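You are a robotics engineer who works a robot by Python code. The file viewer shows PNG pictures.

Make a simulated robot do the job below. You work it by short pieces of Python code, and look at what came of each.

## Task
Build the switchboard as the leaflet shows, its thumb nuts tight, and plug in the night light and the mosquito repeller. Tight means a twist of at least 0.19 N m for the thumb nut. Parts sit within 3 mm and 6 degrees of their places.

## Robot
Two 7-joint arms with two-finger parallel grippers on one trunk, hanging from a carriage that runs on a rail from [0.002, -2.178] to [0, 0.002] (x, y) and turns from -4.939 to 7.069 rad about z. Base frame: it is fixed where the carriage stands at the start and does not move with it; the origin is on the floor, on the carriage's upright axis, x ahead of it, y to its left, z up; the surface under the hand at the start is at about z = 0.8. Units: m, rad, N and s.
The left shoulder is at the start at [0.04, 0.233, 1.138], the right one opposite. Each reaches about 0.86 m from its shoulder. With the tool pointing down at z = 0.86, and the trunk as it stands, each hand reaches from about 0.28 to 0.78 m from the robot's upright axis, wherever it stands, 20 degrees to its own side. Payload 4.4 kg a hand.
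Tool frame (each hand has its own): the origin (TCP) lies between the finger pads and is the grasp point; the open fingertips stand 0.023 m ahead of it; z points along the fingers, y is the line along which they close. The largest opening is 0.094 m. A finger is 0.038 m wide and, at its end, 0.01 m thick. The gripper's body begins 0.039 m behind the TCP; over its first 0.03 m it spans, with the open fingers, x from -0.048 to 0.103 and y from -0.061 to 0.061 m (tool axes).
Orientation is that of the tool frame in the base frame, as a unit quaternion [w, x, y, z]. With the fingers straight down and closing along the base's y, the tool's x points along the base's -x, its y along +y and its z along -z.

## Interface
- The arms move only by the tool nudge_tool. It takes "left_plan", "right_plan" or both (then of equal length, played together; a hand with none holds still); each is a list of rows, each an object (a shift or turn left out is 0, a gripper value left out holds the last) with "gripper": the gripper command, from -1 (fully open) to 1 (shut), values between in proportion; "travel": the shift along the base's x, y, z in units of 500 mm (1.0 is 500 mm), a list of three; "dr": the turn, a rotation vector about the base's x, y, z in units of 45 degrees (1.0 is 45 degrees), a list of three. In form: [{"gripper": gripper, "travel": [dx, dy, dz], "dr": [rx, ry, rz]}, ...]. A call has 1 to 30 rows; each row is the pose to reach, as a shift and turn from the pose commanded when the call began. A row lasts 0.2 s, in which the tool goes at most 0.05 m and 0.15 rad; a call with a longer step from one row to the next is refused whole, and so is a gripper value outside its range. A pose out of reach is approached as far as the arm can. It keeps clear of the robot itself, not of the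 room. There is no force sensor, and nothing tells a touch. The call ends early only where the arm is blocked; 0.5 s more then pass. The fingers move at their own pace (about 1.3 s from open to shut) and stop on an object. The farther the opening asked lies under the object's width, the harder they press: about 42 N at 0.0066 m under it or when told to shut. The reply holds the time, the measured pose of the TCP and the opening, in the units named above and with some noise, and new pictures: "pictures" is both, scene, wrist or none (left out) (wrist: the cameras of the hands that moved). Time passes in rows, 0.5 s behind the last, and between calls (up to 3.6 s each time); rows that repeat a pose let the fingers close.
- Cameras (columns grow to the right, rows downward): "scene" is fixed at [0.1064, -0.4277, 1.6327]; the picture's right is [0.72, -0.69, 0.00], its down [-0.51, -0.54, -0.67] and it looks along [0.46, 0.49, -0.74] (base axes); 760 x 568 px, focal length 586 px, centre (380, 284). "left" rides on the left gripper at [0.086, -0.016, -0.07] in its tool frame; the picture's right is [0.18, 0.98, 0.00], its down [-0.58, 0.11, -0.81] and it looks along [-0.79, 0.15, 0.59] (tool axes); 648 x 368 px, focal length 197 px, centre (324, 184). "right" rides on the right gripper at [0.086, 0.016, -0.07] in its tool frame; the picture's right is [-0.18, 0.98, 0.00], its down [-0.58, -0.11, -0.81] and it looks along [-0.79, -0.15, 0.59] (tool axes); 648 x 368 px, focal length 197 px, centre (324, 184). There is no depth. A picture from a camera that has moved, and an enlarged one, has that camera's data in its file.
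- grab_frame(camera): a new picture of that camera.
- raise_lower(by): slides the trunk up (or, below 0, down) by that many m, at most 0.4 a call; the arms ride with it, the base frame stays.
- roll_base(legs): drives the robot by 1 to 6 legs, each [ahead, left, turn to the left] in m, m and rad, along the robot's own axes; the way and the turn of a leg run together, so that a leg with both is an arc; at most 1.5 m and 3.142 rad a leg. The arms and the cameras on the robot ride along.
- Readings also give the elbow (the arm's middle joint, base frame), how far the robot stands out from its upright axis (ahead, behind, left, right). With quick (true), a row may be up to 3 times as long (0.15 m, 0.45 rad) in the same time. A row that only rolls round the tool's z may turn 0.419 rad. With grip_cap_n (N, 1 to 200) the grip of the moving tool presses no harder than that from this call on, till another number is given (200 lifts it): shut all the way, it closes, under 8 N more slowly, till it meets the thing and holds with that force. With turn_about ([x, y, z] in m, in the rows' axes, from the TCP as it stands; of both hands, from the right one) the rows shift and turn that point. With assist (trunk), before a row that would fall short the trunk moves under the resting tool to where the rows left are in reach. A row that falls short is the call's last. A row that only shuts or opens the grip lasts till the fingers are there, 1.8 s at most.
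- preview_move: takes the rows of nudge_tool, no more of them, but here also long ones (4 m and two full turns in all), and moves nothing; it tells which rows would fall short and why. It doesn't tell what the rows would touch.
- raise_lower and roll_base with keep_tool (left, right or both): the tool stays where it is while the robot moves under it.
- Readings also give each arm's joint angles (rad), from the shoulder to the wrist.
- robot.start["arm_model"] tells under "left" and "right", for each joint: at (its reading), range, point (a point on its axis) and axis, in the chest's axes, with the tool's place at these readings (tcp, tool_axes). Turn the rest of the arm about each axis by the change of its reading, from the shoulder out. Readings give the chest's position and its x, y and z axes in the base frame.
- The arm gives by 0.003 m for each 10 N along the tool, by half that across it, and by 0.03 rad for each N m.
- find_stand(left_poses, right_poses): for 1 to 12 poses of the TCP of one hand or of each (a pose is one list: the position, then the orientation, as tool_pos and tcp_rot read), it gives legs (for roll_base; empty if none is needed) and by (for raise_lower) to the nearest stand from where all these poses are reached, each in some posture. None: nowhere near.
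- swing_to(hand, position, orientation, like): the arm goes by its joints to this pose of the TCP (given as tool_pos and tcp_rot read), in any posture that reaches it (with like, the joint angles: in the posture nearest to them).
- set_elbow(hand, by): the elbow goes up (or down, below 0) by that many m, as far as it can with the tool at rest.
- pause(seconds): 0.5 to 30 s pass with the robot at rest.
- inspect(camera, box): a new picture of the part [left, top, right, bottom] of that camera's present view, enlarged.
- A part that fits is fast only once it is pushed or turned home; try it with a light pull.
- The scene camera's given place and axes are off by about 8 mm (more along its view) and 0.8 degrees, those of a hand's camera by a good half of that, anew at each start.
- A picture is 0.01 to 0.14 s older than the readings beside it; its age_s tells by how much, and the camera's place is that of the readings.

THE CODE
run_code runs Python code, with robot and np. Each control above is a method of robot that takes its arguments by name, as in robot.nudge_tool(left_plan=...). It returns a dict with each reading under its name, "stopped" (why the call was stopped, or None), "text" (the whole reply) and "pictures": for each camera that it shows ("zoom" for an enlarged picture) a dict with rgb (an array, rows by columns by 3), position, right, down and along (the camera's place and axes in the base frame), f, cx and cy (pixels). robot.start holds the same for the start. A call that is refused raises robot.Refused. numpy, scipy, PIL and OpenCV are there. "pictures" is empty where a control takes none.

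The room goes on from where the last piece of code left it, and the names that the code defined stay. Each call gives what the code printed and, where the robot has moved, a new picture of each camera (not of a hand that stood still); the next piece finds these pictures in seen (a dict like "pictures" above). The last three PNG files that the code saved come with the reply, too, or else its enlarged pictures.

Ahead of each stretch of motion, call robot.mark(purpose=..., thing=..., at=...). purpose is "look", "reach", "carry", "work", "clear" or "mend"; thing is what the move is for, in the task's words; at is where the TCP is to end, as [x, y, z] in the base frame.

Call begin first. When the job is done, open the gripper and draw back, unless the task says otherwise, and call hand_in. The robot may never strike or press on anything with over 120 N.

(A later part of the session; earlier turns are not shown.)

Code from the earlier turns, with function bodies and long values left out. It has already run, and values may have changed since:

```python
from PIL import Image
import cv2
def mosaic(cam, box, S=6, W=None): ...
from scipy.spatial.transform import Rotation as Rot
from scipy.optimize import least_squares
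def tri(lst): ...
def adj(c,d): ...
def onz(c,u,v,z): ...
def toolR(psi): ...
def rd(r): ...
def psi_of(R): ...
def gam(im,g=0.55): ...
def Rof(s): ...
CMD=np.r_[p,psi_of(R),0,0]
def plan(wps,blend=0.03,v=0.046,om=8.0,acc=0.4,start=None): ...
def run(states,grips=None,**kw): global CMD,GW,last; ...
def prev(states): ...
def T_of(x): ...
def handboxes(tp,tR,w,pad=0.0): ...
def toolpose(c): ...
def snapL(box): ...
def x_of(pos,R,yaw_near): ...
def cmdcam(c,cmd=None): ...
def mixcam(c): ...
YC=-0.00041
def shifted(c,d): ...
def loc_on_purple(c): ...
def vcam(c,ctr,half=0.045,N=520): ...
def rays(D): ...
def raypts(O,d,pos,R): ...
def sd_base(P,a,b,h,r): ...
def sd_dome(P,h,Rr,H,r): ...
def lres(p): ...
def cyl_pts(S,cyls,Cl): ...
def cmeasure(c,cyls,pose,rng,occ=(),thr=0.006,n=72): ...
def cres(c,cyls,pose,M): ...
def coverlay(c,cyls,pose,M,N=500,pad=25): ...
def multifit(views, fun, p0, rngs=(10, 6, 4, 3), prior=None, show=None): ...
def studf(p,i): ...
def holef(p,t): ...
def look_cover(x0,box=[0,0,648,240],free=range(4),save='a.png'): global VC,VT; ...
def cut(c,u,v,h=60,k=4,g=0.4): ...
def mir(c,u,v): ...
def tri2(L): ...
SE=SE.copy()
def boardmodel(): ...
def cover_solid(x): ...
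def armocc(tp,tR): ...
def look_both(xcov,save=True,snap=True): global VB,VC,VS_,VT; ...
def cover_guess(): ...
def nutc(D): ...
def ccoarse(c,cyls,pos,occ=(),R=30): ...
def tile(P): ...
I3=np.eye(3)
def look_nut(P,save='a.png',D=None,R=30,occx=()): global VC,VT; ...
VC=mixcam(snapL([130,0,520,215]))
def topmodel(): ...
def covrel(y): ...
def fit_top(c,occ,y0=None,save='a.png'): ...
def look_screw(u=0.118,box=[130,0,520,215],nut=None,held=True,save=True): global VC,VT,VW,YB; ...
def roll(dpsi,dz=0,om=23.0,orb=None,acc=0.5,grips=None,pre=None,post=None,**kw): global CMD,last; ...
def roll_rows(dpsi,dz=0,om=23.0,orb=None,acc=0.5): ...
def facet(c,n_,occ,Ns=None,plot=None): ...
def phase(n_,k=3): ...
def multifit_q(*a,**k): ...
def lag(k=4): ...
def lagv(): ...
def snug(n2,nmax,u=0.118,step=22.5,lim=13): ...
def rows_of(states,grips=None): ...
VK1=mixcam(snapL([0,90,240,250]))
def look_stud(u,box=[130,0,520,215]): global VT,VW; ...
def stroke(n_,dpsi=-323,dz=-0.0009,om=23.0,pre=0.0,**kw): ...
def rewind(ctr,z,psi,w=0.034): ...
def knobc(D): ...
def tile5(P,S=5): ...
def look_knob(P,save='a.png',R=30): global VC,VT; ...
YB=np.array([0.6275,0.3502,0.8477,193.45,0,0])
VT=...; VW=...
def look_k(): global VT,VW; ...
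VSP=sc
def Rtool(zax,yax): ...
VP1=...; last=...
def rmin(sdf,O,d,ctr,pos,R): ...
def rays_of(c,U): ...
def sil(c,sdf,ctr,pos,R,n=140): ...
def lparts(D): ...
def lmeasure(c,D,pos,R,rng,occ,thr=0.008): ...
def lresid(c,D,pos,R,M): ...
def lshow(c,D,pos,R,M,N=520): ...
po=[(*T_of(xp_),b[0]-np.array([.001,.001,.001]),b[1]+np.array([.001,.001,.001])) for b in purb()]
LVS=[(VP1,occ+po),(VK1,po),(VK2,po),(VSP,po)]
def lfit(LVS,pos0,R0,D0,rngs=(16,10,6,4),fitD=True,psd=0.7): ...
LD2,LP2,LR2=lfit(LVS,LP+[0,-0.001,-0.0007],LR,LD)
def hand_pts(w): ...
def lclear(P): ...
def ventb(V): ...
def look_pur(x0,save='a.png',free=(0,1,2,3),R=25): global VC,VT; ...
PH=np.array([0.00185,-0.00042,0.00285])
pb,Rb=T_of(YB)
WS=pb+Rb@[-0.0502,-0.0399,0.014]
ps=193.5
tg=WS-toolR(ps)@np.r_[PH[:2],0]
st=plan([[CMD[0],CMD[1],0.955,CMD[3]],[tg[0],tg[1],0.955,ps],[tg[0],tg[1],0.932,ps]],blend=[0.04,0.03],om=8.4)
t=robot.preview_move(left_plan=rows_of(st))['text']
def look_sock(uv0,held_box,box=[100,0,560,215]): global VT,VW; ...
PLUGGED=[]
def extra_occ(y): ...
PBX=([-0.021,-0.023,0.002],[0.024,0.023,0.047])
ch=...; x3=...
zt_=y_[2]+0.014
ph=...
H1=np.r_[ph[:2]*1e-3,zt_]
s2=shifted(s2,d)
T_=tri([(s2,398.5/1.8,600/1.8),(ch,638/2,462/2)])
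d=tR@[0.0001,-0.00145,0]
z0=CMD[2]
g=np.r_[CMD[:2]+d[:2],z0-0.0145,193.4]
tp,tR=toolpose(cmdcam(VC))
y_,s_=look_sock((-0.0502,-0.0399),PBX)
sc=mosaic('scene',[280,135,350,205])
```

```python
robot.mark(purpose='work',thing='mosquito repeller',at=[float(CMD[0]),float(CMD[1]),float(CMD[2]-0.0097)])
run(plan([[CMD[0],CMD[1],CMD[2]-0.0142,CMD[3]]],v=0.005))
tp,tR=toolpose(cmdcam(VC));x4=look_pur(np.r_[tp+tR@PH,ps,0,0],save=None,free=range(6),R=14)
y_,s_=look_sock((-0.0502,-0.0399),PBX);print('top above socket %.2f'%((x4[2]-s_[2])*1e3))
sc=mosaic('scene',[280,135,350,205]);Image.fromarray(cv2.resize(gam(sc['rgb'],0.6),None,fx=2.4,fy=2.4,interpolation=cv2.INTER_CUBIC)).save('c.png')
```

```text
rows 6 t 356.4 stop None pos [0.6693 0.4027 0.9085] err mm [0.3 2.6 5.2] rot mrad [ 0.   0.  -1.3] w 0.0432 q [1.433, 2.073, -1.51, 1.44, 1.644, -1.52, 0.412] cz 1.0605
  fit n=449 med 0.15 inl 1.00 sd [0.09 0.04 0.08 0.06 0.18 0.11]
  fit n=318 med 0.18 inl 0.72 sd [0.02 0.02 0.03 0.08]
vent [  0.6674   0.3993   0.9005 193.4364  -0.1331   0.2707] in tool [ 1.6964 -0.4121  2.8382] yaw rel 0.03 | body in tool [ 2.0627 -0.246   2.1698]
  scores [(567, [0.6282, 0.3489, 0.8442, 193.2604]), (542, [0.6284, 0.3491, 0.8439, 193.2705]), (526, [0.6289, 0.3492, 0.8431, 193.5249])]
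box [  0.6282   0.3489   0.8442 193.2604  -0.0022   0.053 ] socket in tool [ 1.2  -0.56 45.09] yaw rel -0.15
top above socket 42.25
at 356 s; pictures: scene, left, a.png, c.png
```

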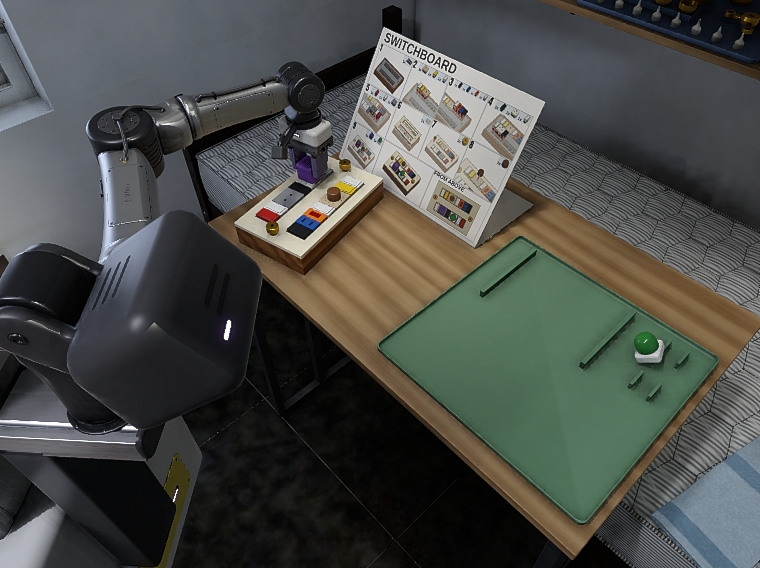

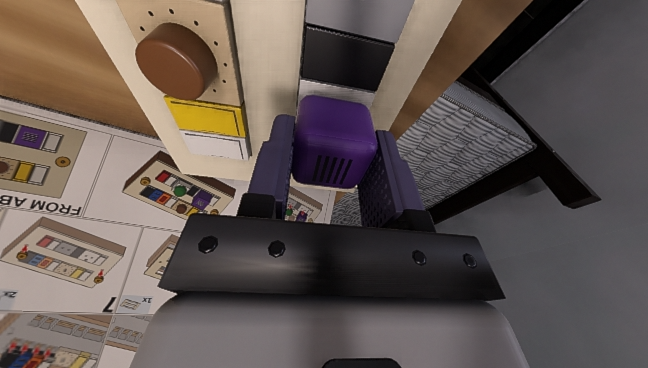

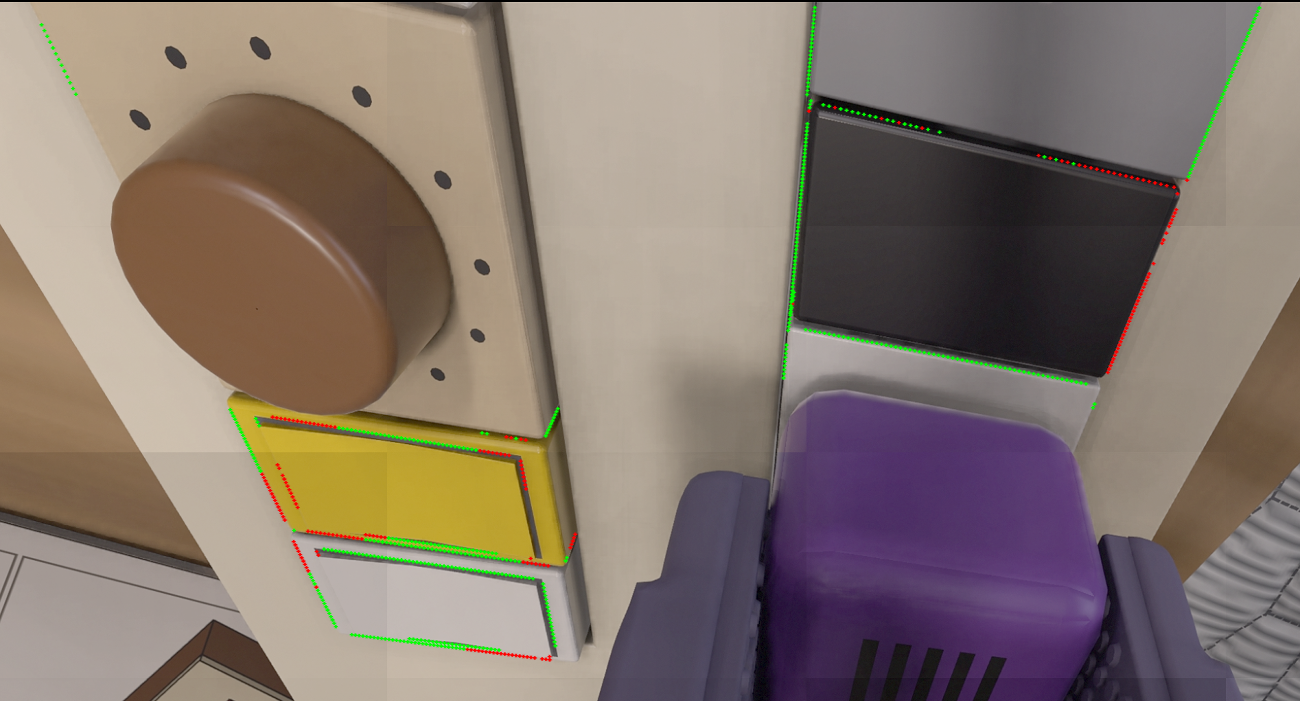

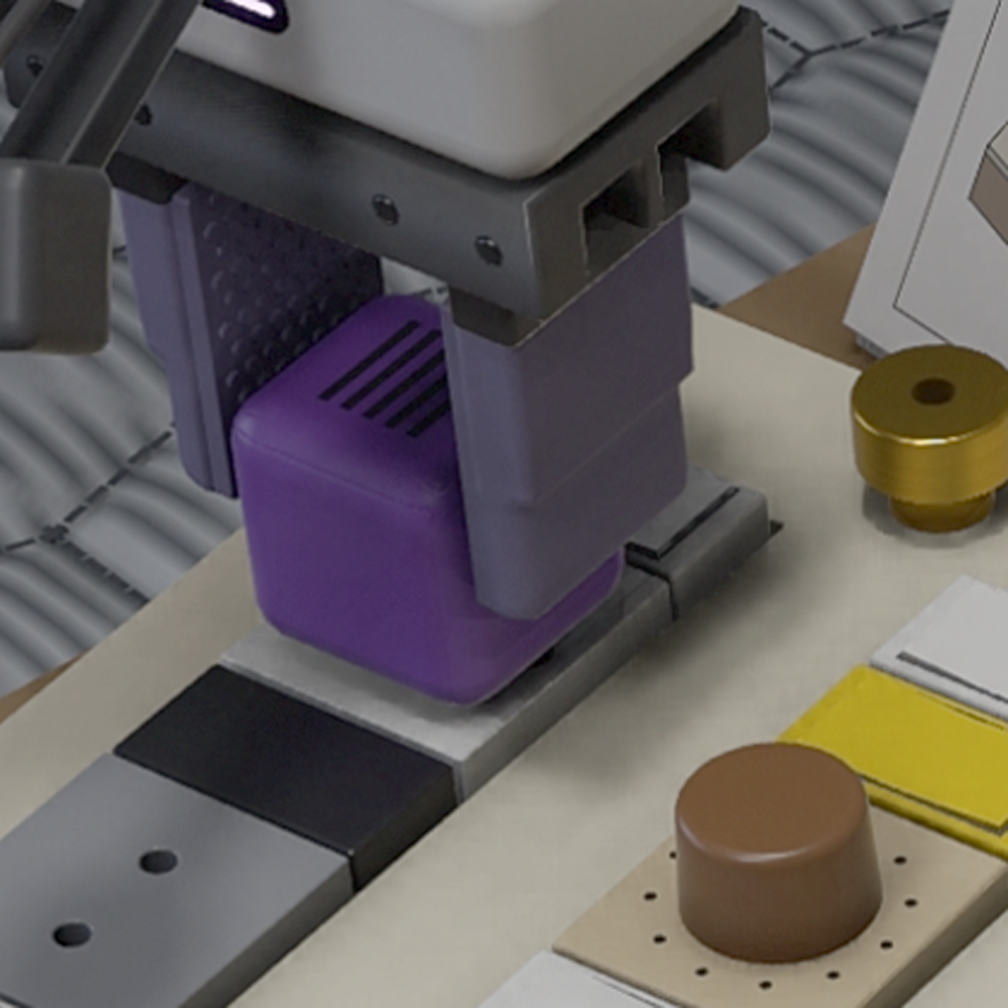

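```python
run(plan([[CMD[0],CMD[1],CMD[2]+0.0064,CMD[3]]],v=0.004))
tp,tR=toolpose(cmdcam(VC));x5=look_pur(np.r_[tp+tR@PH,ps,0,0],save=None,free=range(6),R=14)
YB_=YB.copy();YB[2]+=0.002;y_,s_=look_sock((-0.0502,-0.0399),PBX);YB=YB_;print('top above socket %.2f'%((x5[2]-s_[2])*1e3))
sc2=mosaic('scene',[280,135,350,205]);Image.fromarray(np.hstack([cv2.resize(gam(a['rgb'],0.6),None,fx=1.8,fy=1.8,interpolation=cv2.INTER_CUBIC) for a in(sc,sc2)])).save('c.png')
A,B=[cv2.cvtColor(a['rgb'],cv2.COLOR_RGB2GRAY).astype(np.float32)[130:280,100:230] for a in(sc,sc2)];print('scene shift px (3.2 px/mm)',cv2.phaseCorrelate(A,B,cv2.createHanningWindow(A.shape[::-1],cv2.CV_32F)))
```

```text
rows 5 t 357.5 stop None pos [0.6692 0.4025 0.9085] err mm [ 0.2  2.4 -1.2] rot mrad [ 2.2 -1.8 -1.3] w 0.0432 q [1.431, 2.072, -1.506, 1.436, 1.642, -1.522, 0.412] cz 1.0603
  fit n=449 med 0.15 inl 1.00 sd [0.09 0.05 0.09 0.06 0.18 0.11]
  fit n=319 med 0.21 inl 0.72 sd [0.02 0.02 0.03 0.07]
vent [  0.6674   0.3993   0.9069 193.4395   0.0042   0.1868] in tool [ 1.7006 -0.4076  2.833 ] yaw rel 0.03 | body in tool [ 2.0675 -0.2444  2.1665]
  scores [(531, [0.6285, 0.349, 0.8502, 193.2436]), (531, [0.6285, 0.349, 0.8502, 193.2435]), (456, [0.629, 0.3493, 0.85, 193.0064])]
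box [  0.6285   0.349    0.8502 193.2436  -0.0807  -0.0421] socket in tool [ 0.98 -0.6  45.5 ] yaw rel -0.16
top above socket 42.66
scene shift px (3.2 px/mm) ((0.619341437669604, 0.10761332597652995), 0.9862202816715947)
at 358 s; pictures: scene, a.png, c.png
```

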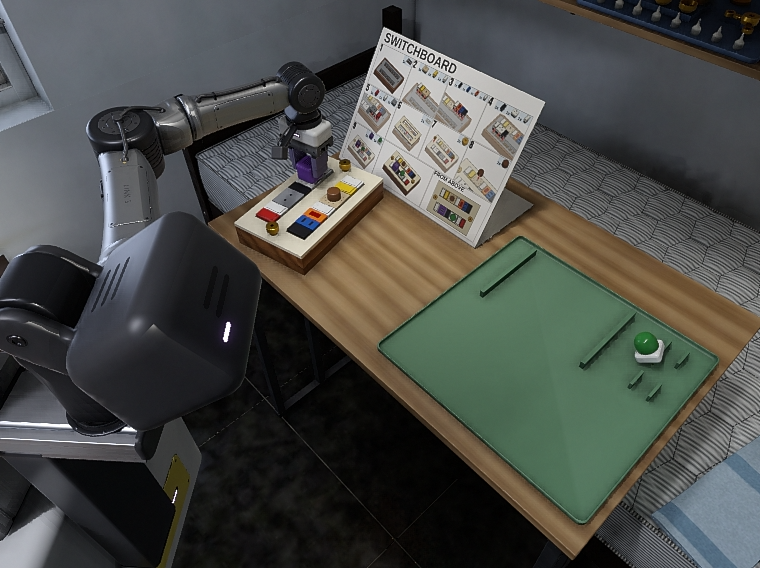

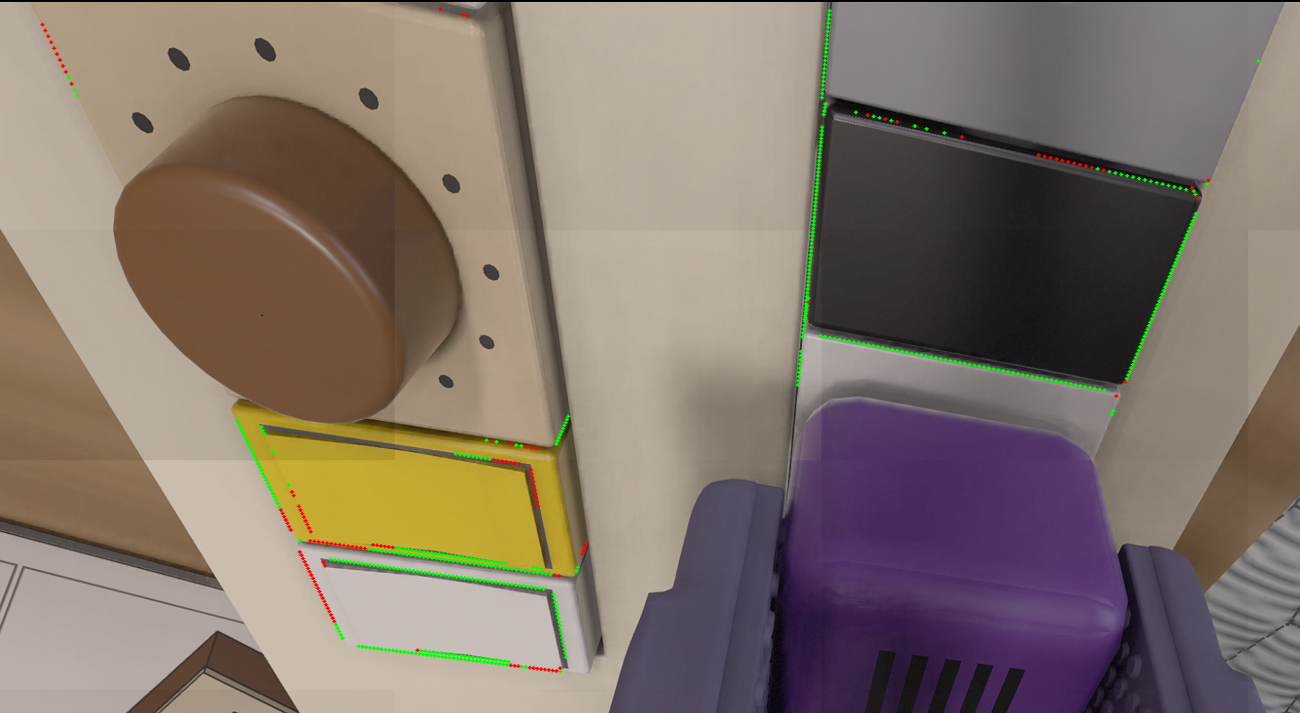

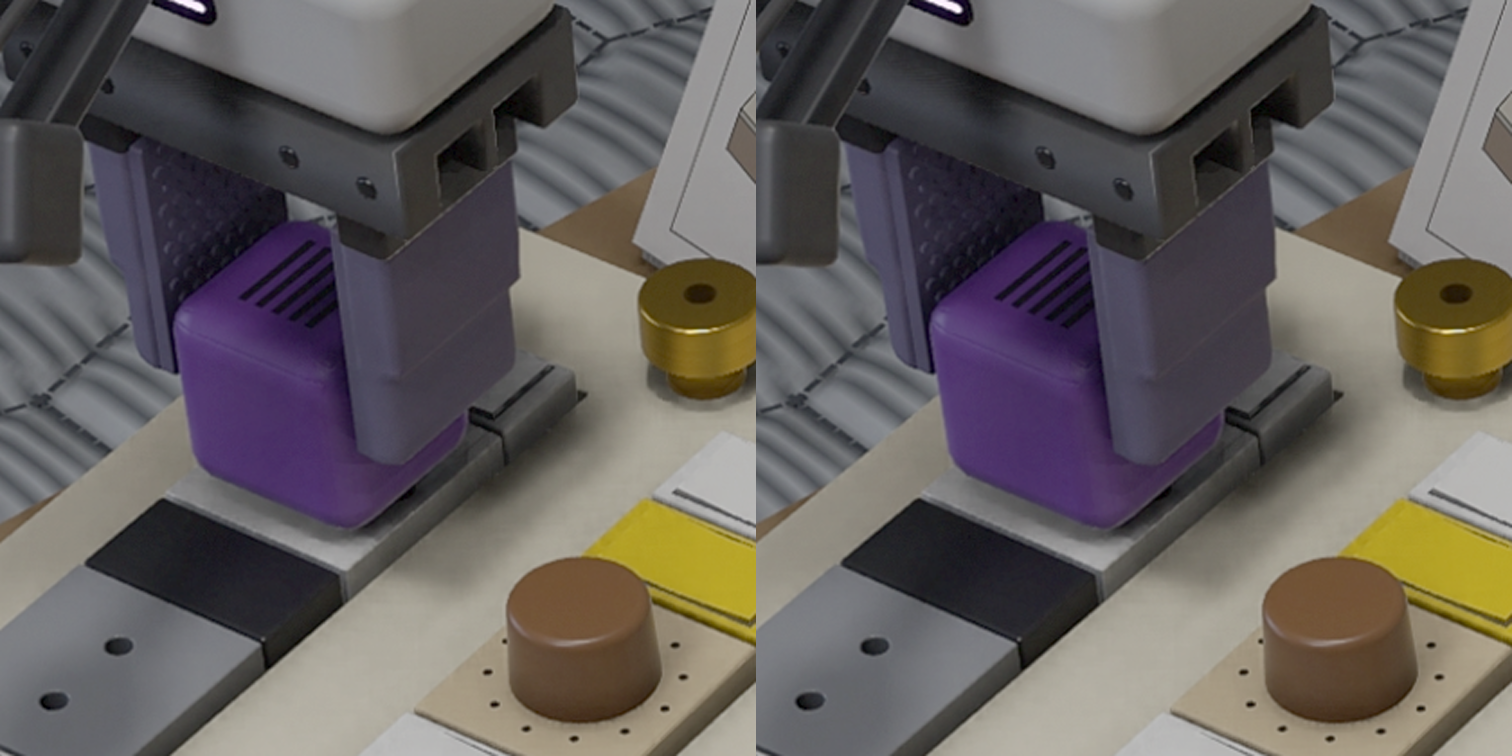

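```python
PLUGGED=[([-0.073,-0.063,0.014],[-0.028,-0.017,0.058])]
xl=x_of(LP2,LR2,290);UP=LR2[:,2];print(xl)
TL=0.0075
def lgrasp(back=0.0,LP_=None,xl_=None):
    LP_=LP2 if LP_ is None else LP_;xl_=xl if xl_ is None else xl_
    s=np.r_[0,0,0,xl_[3:]];R=Rof(s);s[:3]=LP_-R@[0,YC,0.023+TL+back];return s
gl=lgrasp();print(gl,Rof(gl))
# ribs from the last view over the tray (top corners, z=0.818)
print([onz(VP1,u/0.8,v/0.8,0.818) for u,v in((1290,349),(1272,374),(1160,502),(1148,519),(985,480),(975,497))])
ribs=[([0.737,-0.329,0.80],[0.773,-0.3232,0.8185]),([0.737,-0.361,0.80],[0.773,-0.354,0.8185]),([0.812,-0.329,0.80],[0.850,-0.3232,0.8185]),([0.812,-0.361,0.80],[0.850,-0.354,0.8185]),([0.714,-0.255,0.80],[0.88,-0.246,0.820]),([0.4,-0.5,0.7],[1,0.1,0.8045])]
def bdist(P,lo,hi): q=np.abs(P-(np.array(lo)+hi)/2)-(np.array(hi)-lo)/2;return (np.linalg.norm(np.maximum(q,0),axis=1)+np.minimum(q.max(1),0)).min()
for w in(0.048,0.050):
    P=hand_pts(w)@Rof(gl).T+gl[:3];print(w,[round(bdist(P,*b)*1e3,1) for b in ribs],'light',round(lclear(P)*1e3,1))
w1=np.r_[CMD[:2],0.945,CMD[3],0,0];w2=lgrasp(0.115);w3=lgrasp(0.050)
st=plan([w1,w2,w3],blend=[0.02,0.04],om=8);print(len(st));print(np.round(st,3));prev(st+[lgrasp(0.025),gl])
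```

```text
[  0.8116  -0.3187   0.8152 290.0215 -32.0121 -12.0264]
[  0.8051  -0.3028   0.8404 290.0215 -32.0121 -12.0264] [[ 0.2816 -0.939   0.1977]
 [-0.7777 -0.344  -0.5261]
 [ 0.562  -0.0056 -0.8271]]
[array([ 0.8612, -0.3232,  0.818 ]), array([ 0.8618, -0.3277,  0.818 ]), array([ 0.8612, -0.3552,  0.818 ]), array([ 0.8617, -0.3593,  0.818 ]), array([ 0.8261, -0.3567,  0.818 ]), array([ 0.8263, -0.3607,  0.818 ])]
0.048 [np.float64(-0.6), np.float64(17.2), np.float64(10.9), np.float64(27.0), np.float64(18.8), np.float64(4.1)] light 3.8
0.05 [np.float64(-1.1), np.float64(16.7), np.float64(11.1), np.float64(27.5), np.float64(18.6), np.float64(4.1)] light 4.8
19
[[  0.669   0.4     0.919 193.4     0.      0.   ]
 [  0.67    0.393   0.942 194.51   -0.368  -0.138]
 [  0.678   0.351   0.944 200.716  -2.424  -0.911]
 [  0.685   0.307   0.944 207.381  -4.632  -1.74 ]
 [  0.693   0.263   0.943 214.046  -6.84   -2.57 ]
 [  0.701   0.219   0.942 220.71   -9.048  -3.399]
 [  0.709   0.174   0.942 227.375 -11.257  -4.229]
 [  0.717   0.13    0.941 234.04  -13.465  -5.058]
 [  0.725   0.086   0.94  240.705 -15.673  -5.888]
 [  0.732   0.041   0.94  247.37  -17.881  -6.718]
 [  0.74   -0.003   0.939 254.035 -20.089  -7.547]
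 [  0.748  -0.047   0.938 260.7   -22.297  -8.377]
 [  0.756  -0.092   0.938 267.364 -24.506  -9.206]
 [  0.764  -0.136   0.937 274.029 -26.714 -10.036]
 [  0.771  -0.18    0.936 280.694 -28.922 -10.865]
 [  0.78   -0.224   0.933 287.092 -31.042 -11.662]
 [  0.788  -0.258   0.911 290.01  -32.008 -12.025]
 [  0.794  -0.272   0.889 290.021 -32.012 -12.026]
 [  0.795  -0.277   0.882 290.021 -32.012 -12.026]]
every row is in reach
at 358 s; pictures: scene
```

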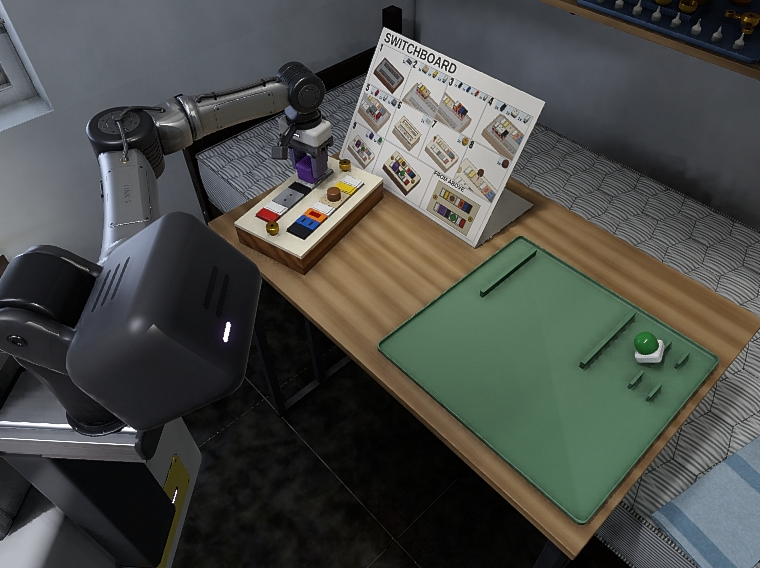

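```python
TL=0.0085;gl=lgrasp()
w1=np.r_[CMD[:2],0.955,CMD[3],0,0]
st=plan([w1,lgrasp(0.115),lgrasp(0.048)],blend=[0.02,0.04],om=8);print(np.round(st[:4],3))
t=robot.preview_move(left_plan=rows_of(st))['text'];print(t)
if t.startswith('every'):
    robot.mark(purpose='clear',thing='mosquito repeller',at=[float(a) for a in w1[:3]])
    run([CMD.copy()],{0:0.056})
    robot.mark(purpose='reach',thing='night light',at=[float(a) for a in gl[:3]])
    run(st,{8:0.047})
    VL1=mixcam(snapL([220,50,450,230]));VL1T=toolpose(VL1);Image.fromarray(gam(VL1['rgb'],0.55)).save('b.png')
    sc=mosaic('scene',[255,130,395,260]);Image.fromarray(cv2.resize(gam(sc['rgb'],0.6),None,fx=1.4,fy=1.4,interpolation=cv2.INTER_CUBIC)).save('c.png')
```

```text
[[  0.669   0.4     0.919 193.4     0.      0.   ]
 [  0.669   0.398   0.946 193.696  -0.098  -0.037]
 [  0.676   0.359   0.954 199.587  -2.05   -0.77 ]
 [  0.684   0.314   0.953 206.342  -4.288  -1.611]]
every row is in reach
rows 1 t 358.3 stop None pos [0.6679 0.3997 0.9105] err mm [-1.1 -0.4  0.8] rot mrad [ 2.2 -1.8 -1.3] w 0.0559 q [1.429, 2.072, -1.501, 1.438, 1.644, -1.525, 0.414] cz 1.0606
rows 19 t 362.6 stop None pos [ 0.7954 -0.2761  0.88  ] err mm [-0.1  0.9 -1. ] rot mrad [-1.8 -2.2  2.2] w 0.0468 q [1.365, 0.866, -1.333, 1.108, 1.531, -0.991, 2.925] cz 1.0628
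at 363 s; pictures: scene, left, b.png, c.png
```

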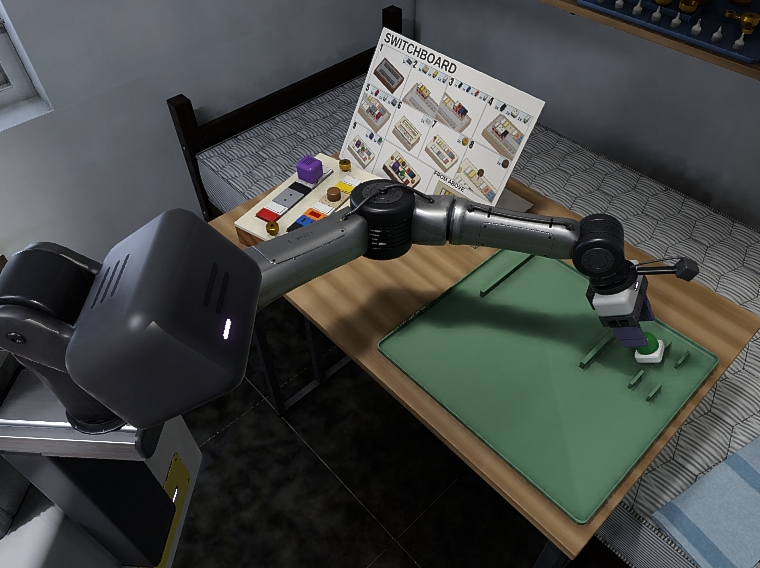

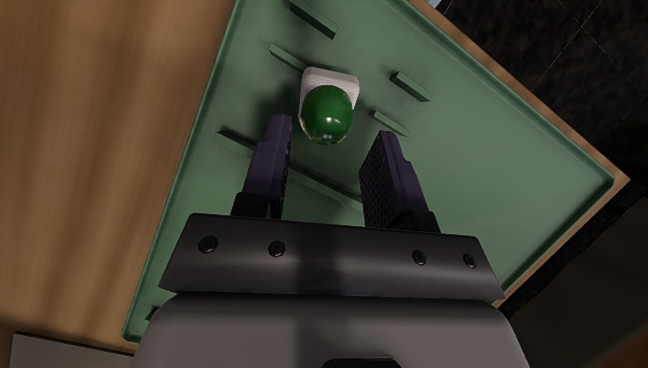

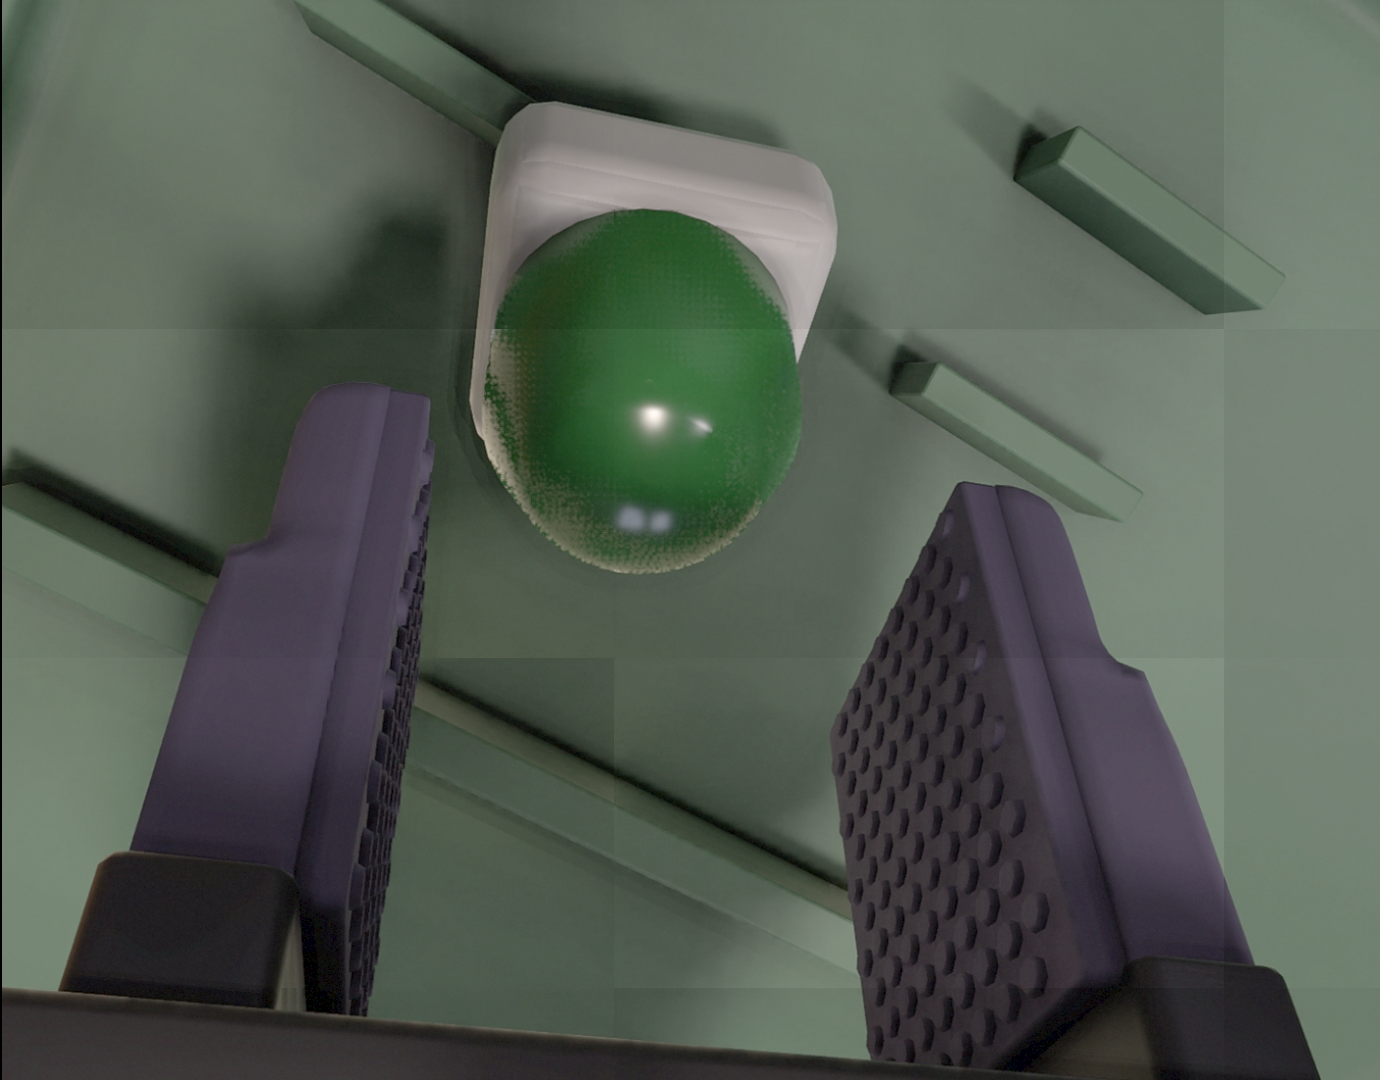

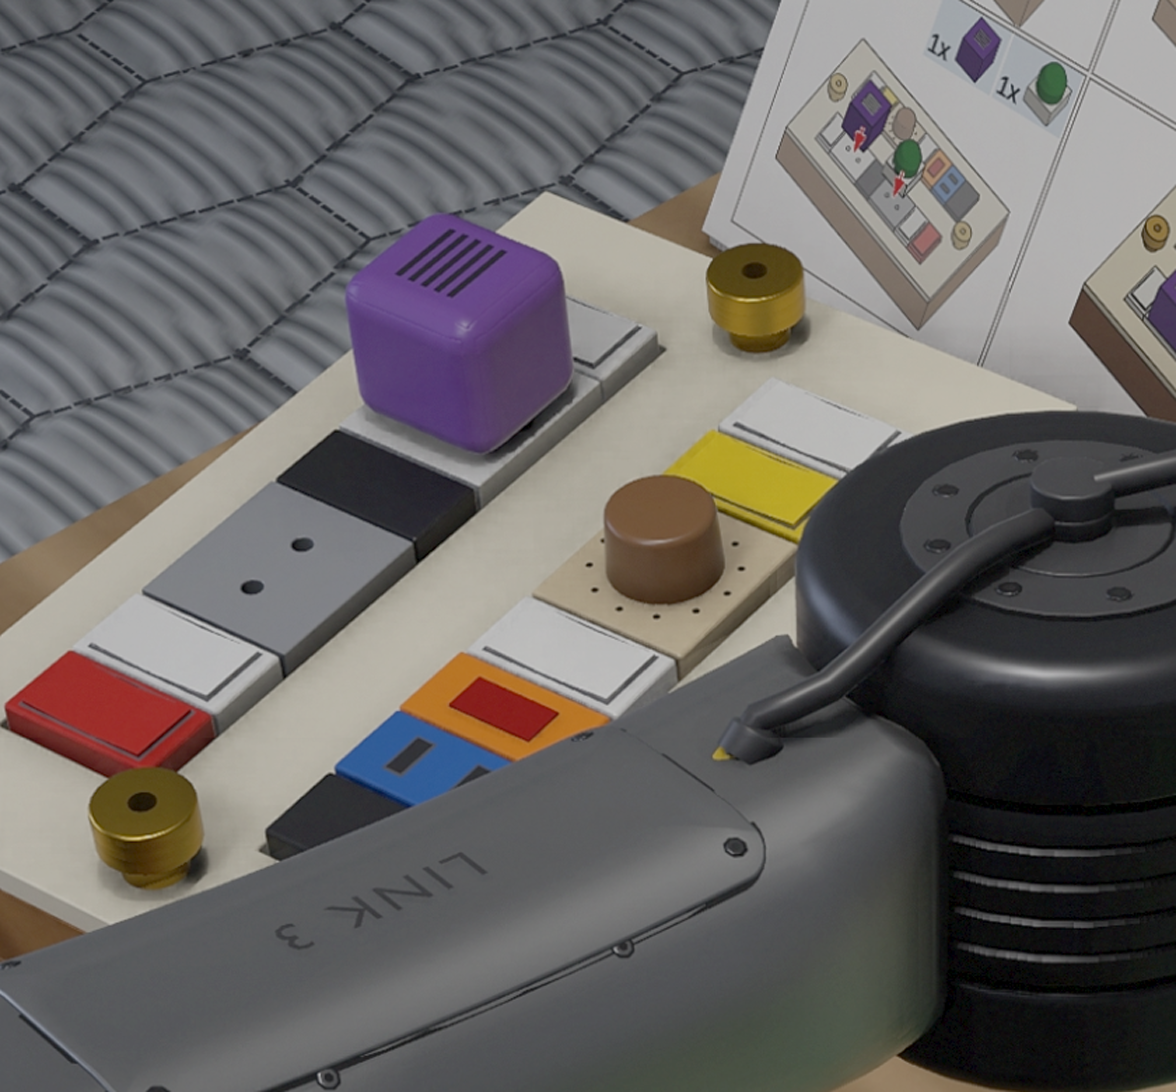

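```python
tp,tR=VL1T;o1=handboxes(tp,tR,last['left_width'],0.0005)
LVS2=[(VL1,o1),(VP1,LVS[0][1]),(VK1,po),(VSP,po)]
LD3,LP3,LR3=lfit(LVS2,LP2+[0,-0.0005,0.0005],LR2,LD2,rngs=(12,7,4),psd=1.0)
print(LD3,LP3,LP3-LP2);print('in tool',(LP3-tp)@tR*1e3,'rot err (tool, deg)',np.degrees(Rot.from_matrix(tR.T@LR3@np.diag([1,-1,-1])).as_rotvec()))
for uv_ in((916,399),(939,362),(1122,520),(1143,493)):
    P=onz(VL1,*uv_,0.818+(LP3-LP2)[2]);print(P,'local',(P-LP3)@LR3*1e3)
```

```text
med 0.07421686768635145 shifts [-0.83  1.13 -0.32  0.03  1.13 -0.23 -0.24  2.26 -0.04]
[0.0396 0.0393 0.0201 0.0059 0.0179 0.0484 0.0182] [ 0.8124 -0.3201  0.8152] [ 0.0009 -0.0014 -0.    ]
in tool [ 1.0615 -0.6025 80.397 ] rot err (tool, deg) [-0.4961 -0.1783  0.1075]
[ 0.774  -0.3238  0.818 ] local [ -6.273  -37.4286   7.6706]
[ 0.7739 -0.3293  0.818 ] local [ -2.0754 -39.3965   4.8208]
[ 0.7386 -0.3249  0.818 ] local [-15.3542 -71.1208  13.8767]
[ 0.7381 -0.3294  0.818 ] local [-11.9879 -73.0328  11.5917]
at 363 s; pictures: a.png
```

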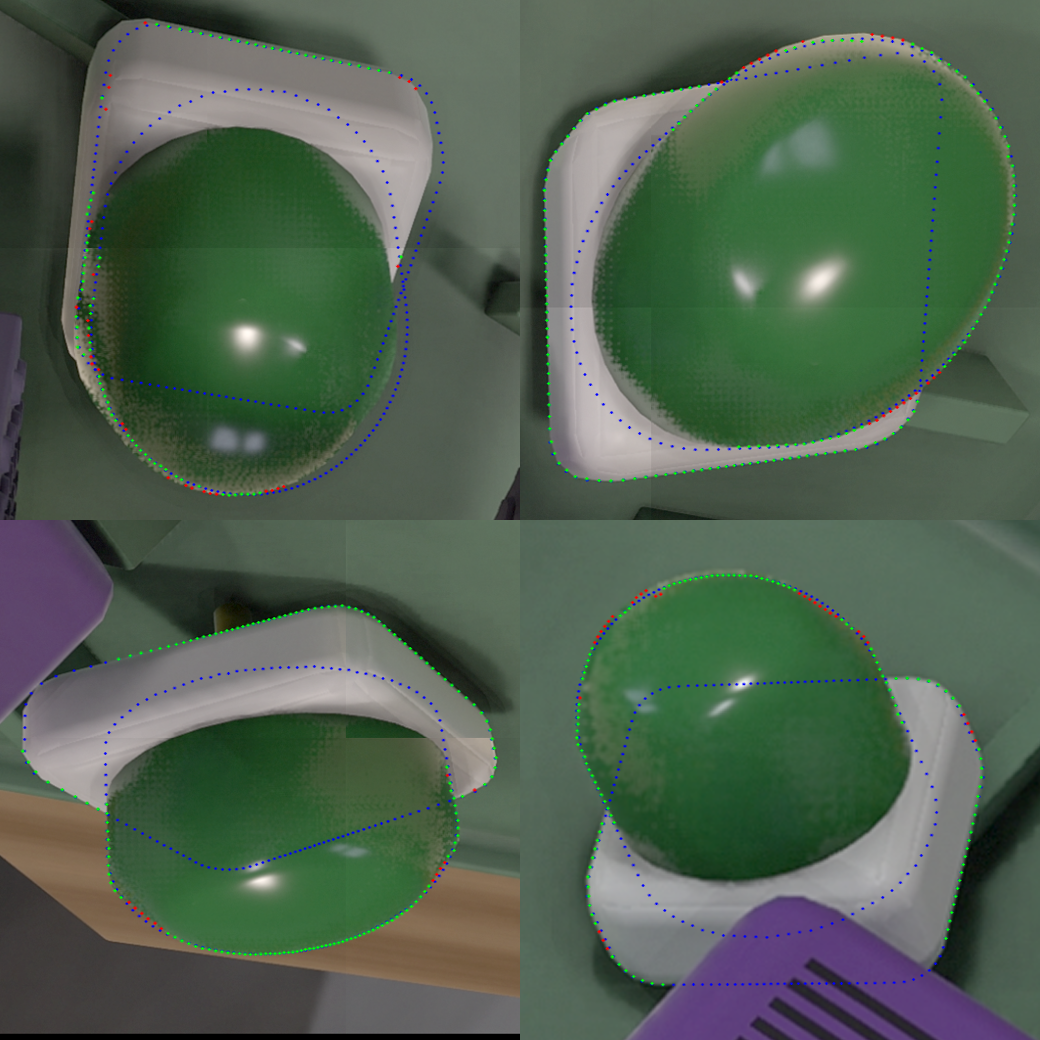

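```python
def lfit1(c,occ,pos0,R0,D,rngs=(10,6,4,3),rsd=0.3,save='a.png'):
    p=np.zeros(6);un=lambda p:(D,pos0+p[:3]*1e-3,Rot.from_rotvec(np.radians(p[3:])).as_matrix()@R0)
    for rng in rngs:
        M=lmeasure(c,*un(p),rng,occ)
        def f(q):
            r=lresid(c,*un(q),M);k=0.04*rng+0.05;return np.r_[np.sign(r)*np.sqrt(np.log1p((r/k)**2))*k/0.3,q[3:]/rsd]
        s=least_squares(f,p,max_nfev=15);p=s.x
    print('  n',len(s.fun),'med %.3f'%(np.median(abs(s.fun))*0.3));_,pos,R=un(p);tp,tR=toolpose(c)
    print('light in tool',(pos-tp)@tR*1e3,'rot (tool, deg)',np.degrees(Rot.from_matrix(tR.T@R@np.diag([1,-1,-1])).as_rotvec()))
    if save: Image.fromarray(lshow(c,D,pos,R,M,N=900)).save(save)
    return pos,R
VL1b=tile5(LP3+UP*0.022,S=4)
LP4,LR4=lfit1(VL1b,o1,LP3+tR@[0,-0.0016,0],LR2,LD2);print(LP4,LP4-LP2)
LP5,LR5=lfit1(VL1,o1,LP3+tR@[0,-0.0016,0],LR2,LD2,save='b.png');print(LP5,LP5-LP2)
for uv_ in((916,399),(939,362)):
    P=onz(VL1,*uv_,0.818+(LP4-LP2)[2]);print(P,'local',(P-LP4)@LR4*1e3)
```

```text
n 171 med 0.068
light in tool [ 2.1494 -2.5252 78.9377] rot (tool, deg) [-0.2196 -0.0263  0.0428]
[ 0.8142 -0.3195  0.817 ] [ 0.0027 -0.0008  0.0018]
  n 175 med 0.045
light in tool [ 2.1671 -2.5385 78.9779] rot (tool, deg) [-0.1297 -0.1173  0.0983]
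[ 0.8143 -0.3195  0.817 ] [ 0.0027 -0.0008  0.0018]
[ 0.7745 -0.3236  0.8198] local [ -6.4071 -38.6838   7.9514]
[ 0.7744 -0.3289  0.8198] local [ -2.2659 -40.648    5.1319]
at 363 s; pictures: a.png, b.png
```

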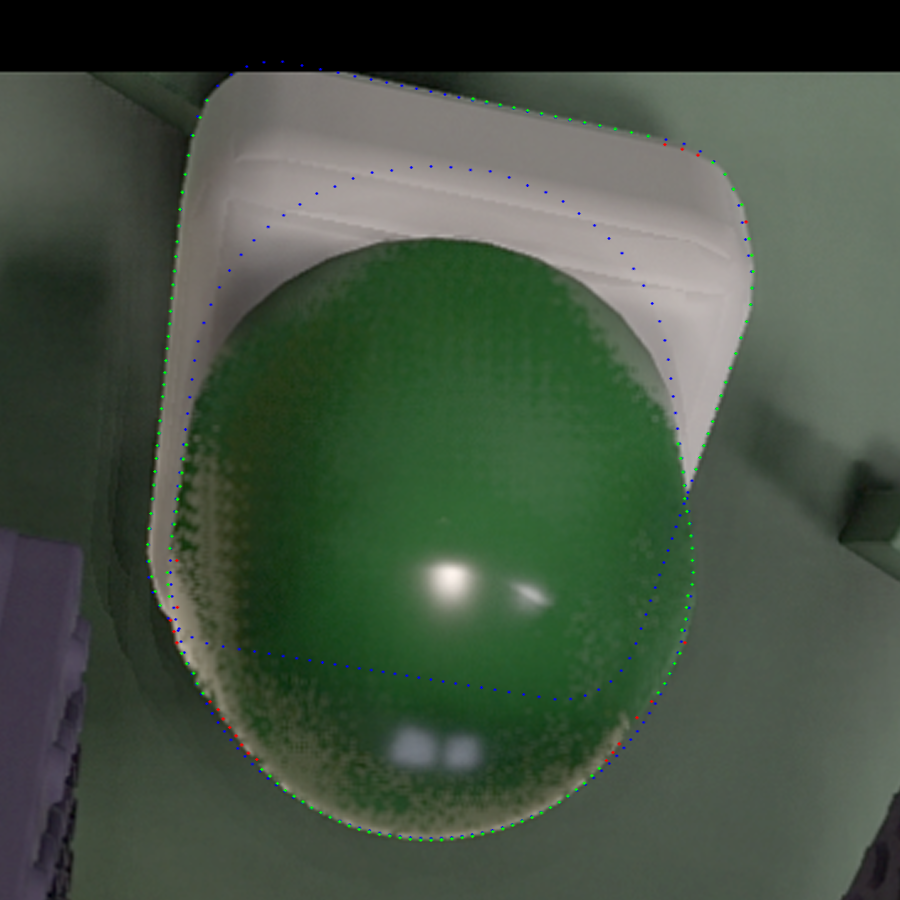

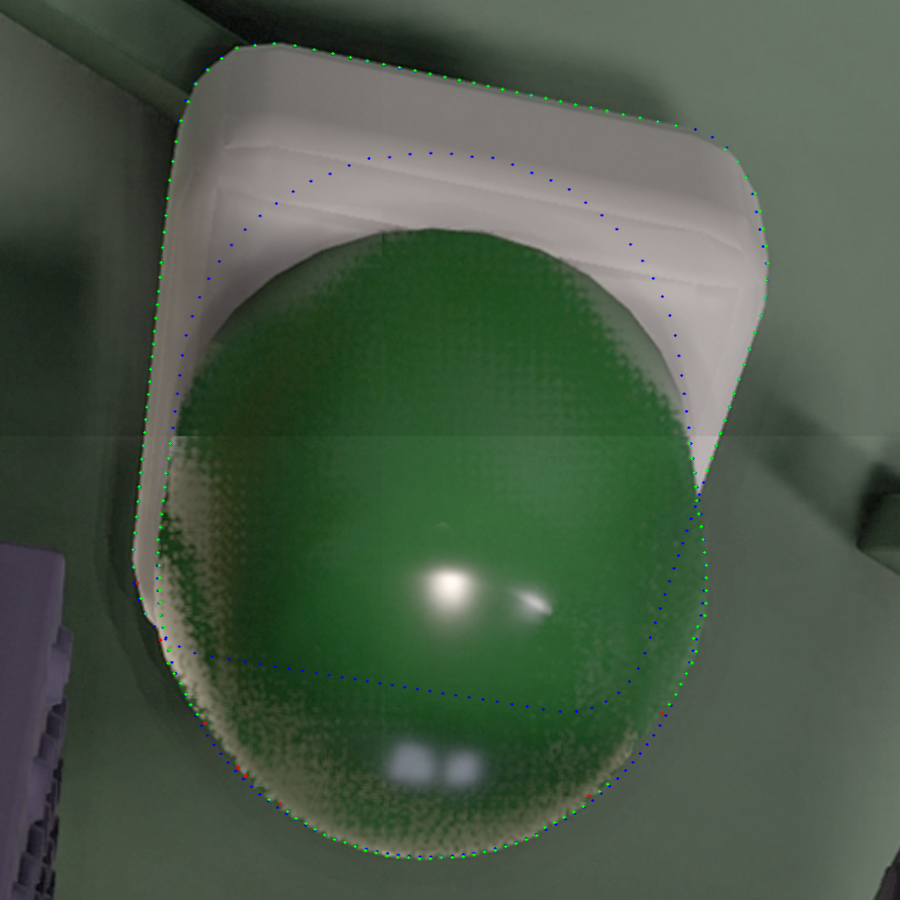

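```python
gl=lgrasp(0,LP5);st=plan([lgrasp(0.024,LP5),gl],v=0.015,blend=0.006)
t=robot.preview_move(left_plan=rows_of(st))['text'];print(t)
def look_light(pos,R,save='a.png',rsd=0.3,rngs=(12,7,4,3),xo=()):
    global VC,VT
    VC=mixcam(snapL([270,85,400,225]));VT=toolpose(VC);tp,tR=VT;o=handboxes(tp,tR,last['left_width'],-0.0003)+list(xo)
    return lfit1(VC,o,pos,R,LD2,rngs=rngs,rsd=rsd,save=save)
if t.startswith('every'):
    robot.mark(purpose='reach',thing='night light',at=[float(a) for a in gl[:3]])
    run(st)
    LP6,LR6=look_light(LP5,LR5)
    sc=mosaic('scene',[605,310,695,405]);Image.fromarray(cv2.resize(gam(sc['rgb'],0.6),None,fx=1.8,fy=1.8,interpolation=cv2.INTER_CUBIC)).save('c.png')
```

```text
every row is in reach
rows 6 t 364.0 stop None pos [ 0.8081 -0.3009  0.8421] err mm [ 0.4  2.2 -1. ] rot mrad [-1.4 -2.5  0.6] w 0.0468 q [1.321, 0.749, -1.316, 0.92, 1.545, -0.948, 2.826] cz 1.0628
  n 165 med 0.081
light in tool [-0.929   0.319  33.2177] rot (tool, deg) [ 0.1835 -0.2077 -0.0314]
at 364 s; pictures: scene, left, a.png, c.png
```

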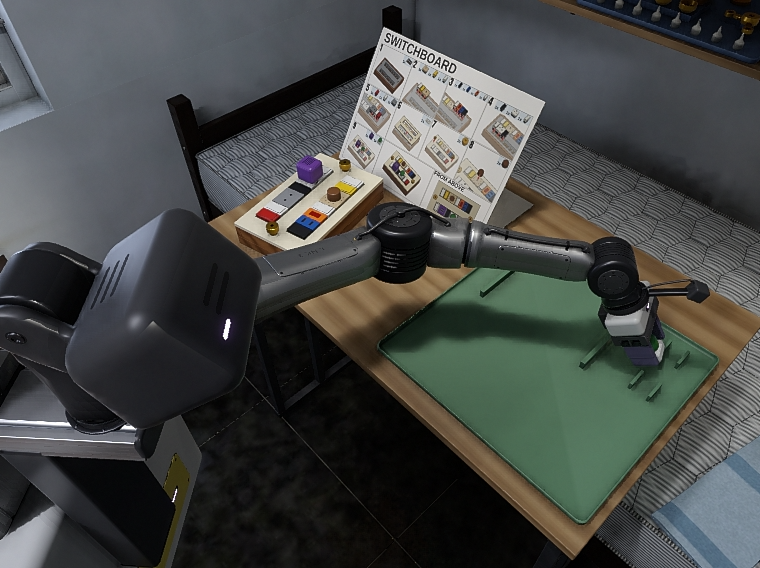

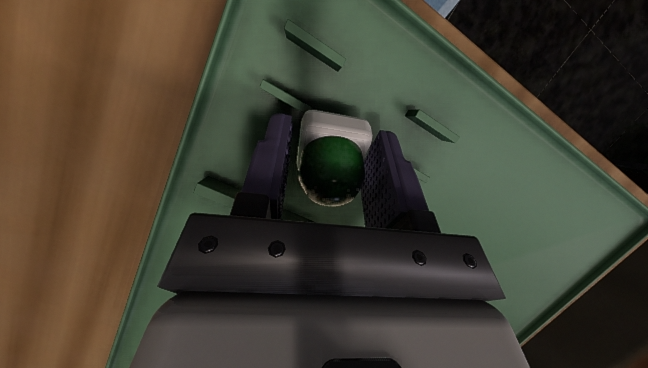

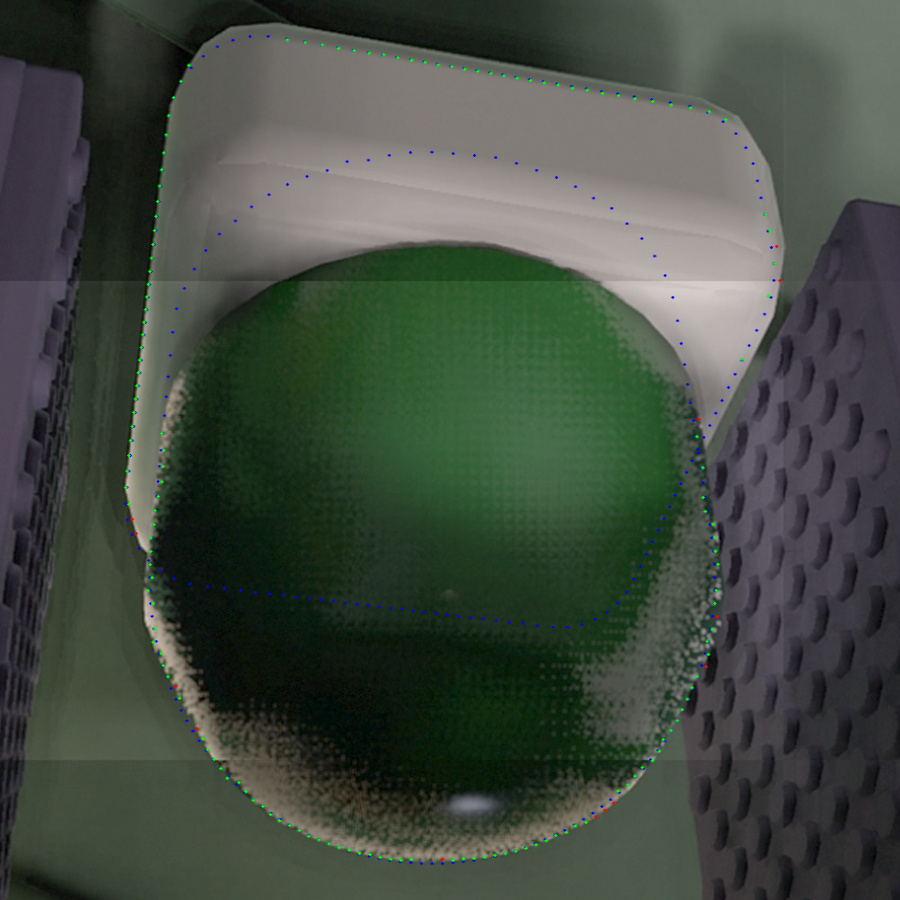

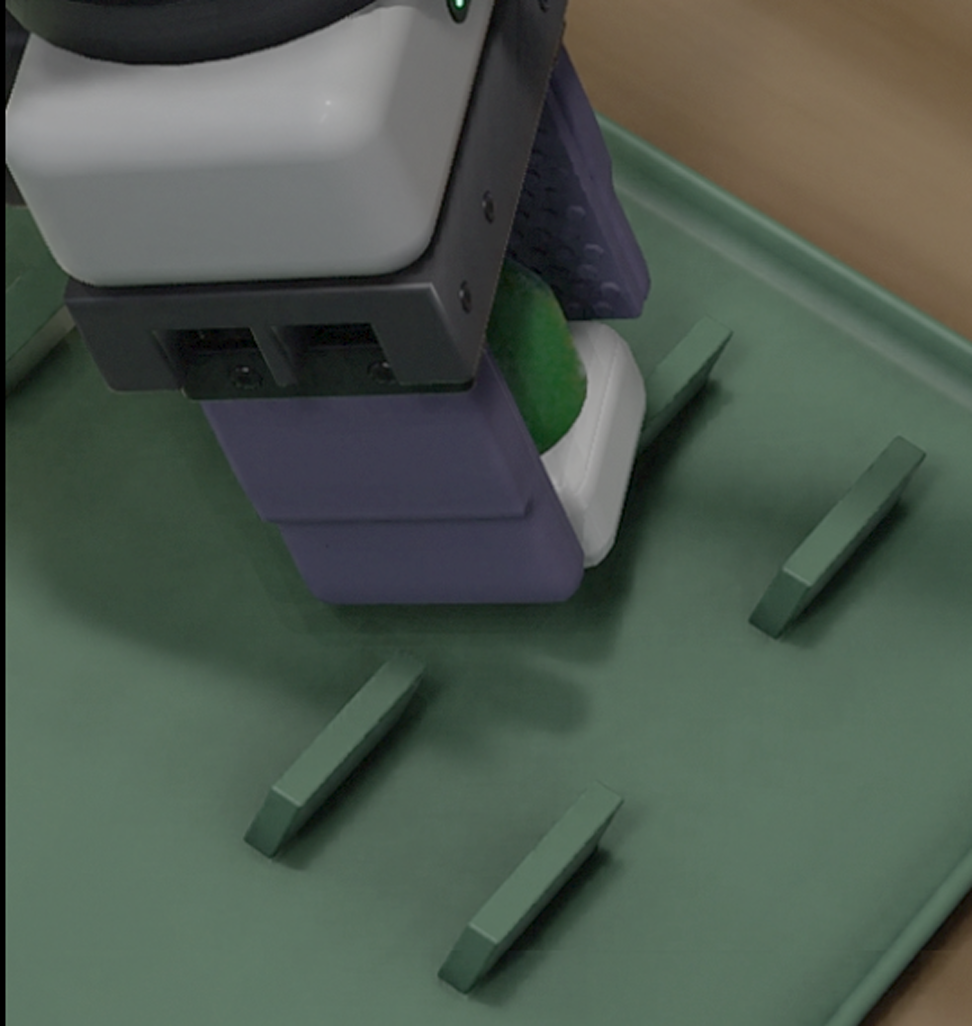

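```python
tp,tR=VT;LP6,LR6=look_light(tp+tR@[0.0005,0.0001,0.032],LR5,save='b.png',rngs=(8,5,3))
o=(LP6-tp)@tR
if o[2]<0.0335 and abs(o[1]-YC)<0.002:
    run([CMD.copy()],{0:0.0})
    LP7,LR7=look_light(LP6+tR@[0,YC-o[1],0],LR6,rngs=(8,5,3),rsd=1.0)
```

```text
n 185 med 0.059
light in tool [ 0.4673  0.3746 32.5292] rot (tool, deg) [-0.2131 -0.0093  0.0865]
rows 1 t 365.3 stop None pos [ 0.808  -0.301   0.8422] err mm [ 0.3  2.1 -0.9] rot mrad [-1.4 -2.5  0.6] w 0.0389 q [1.321, 0.75, -1.316, 0.922, 1.543, -0.946, 2.827] cz 1.0628
  n 178 med 0.071
light in tool [ 0.2962 -0.0824 32.3094] rot (tool, deg) [-1.0521  0.3738 -0.4681]
at 365 s; pictures: scene, left, b.png, a.png
```

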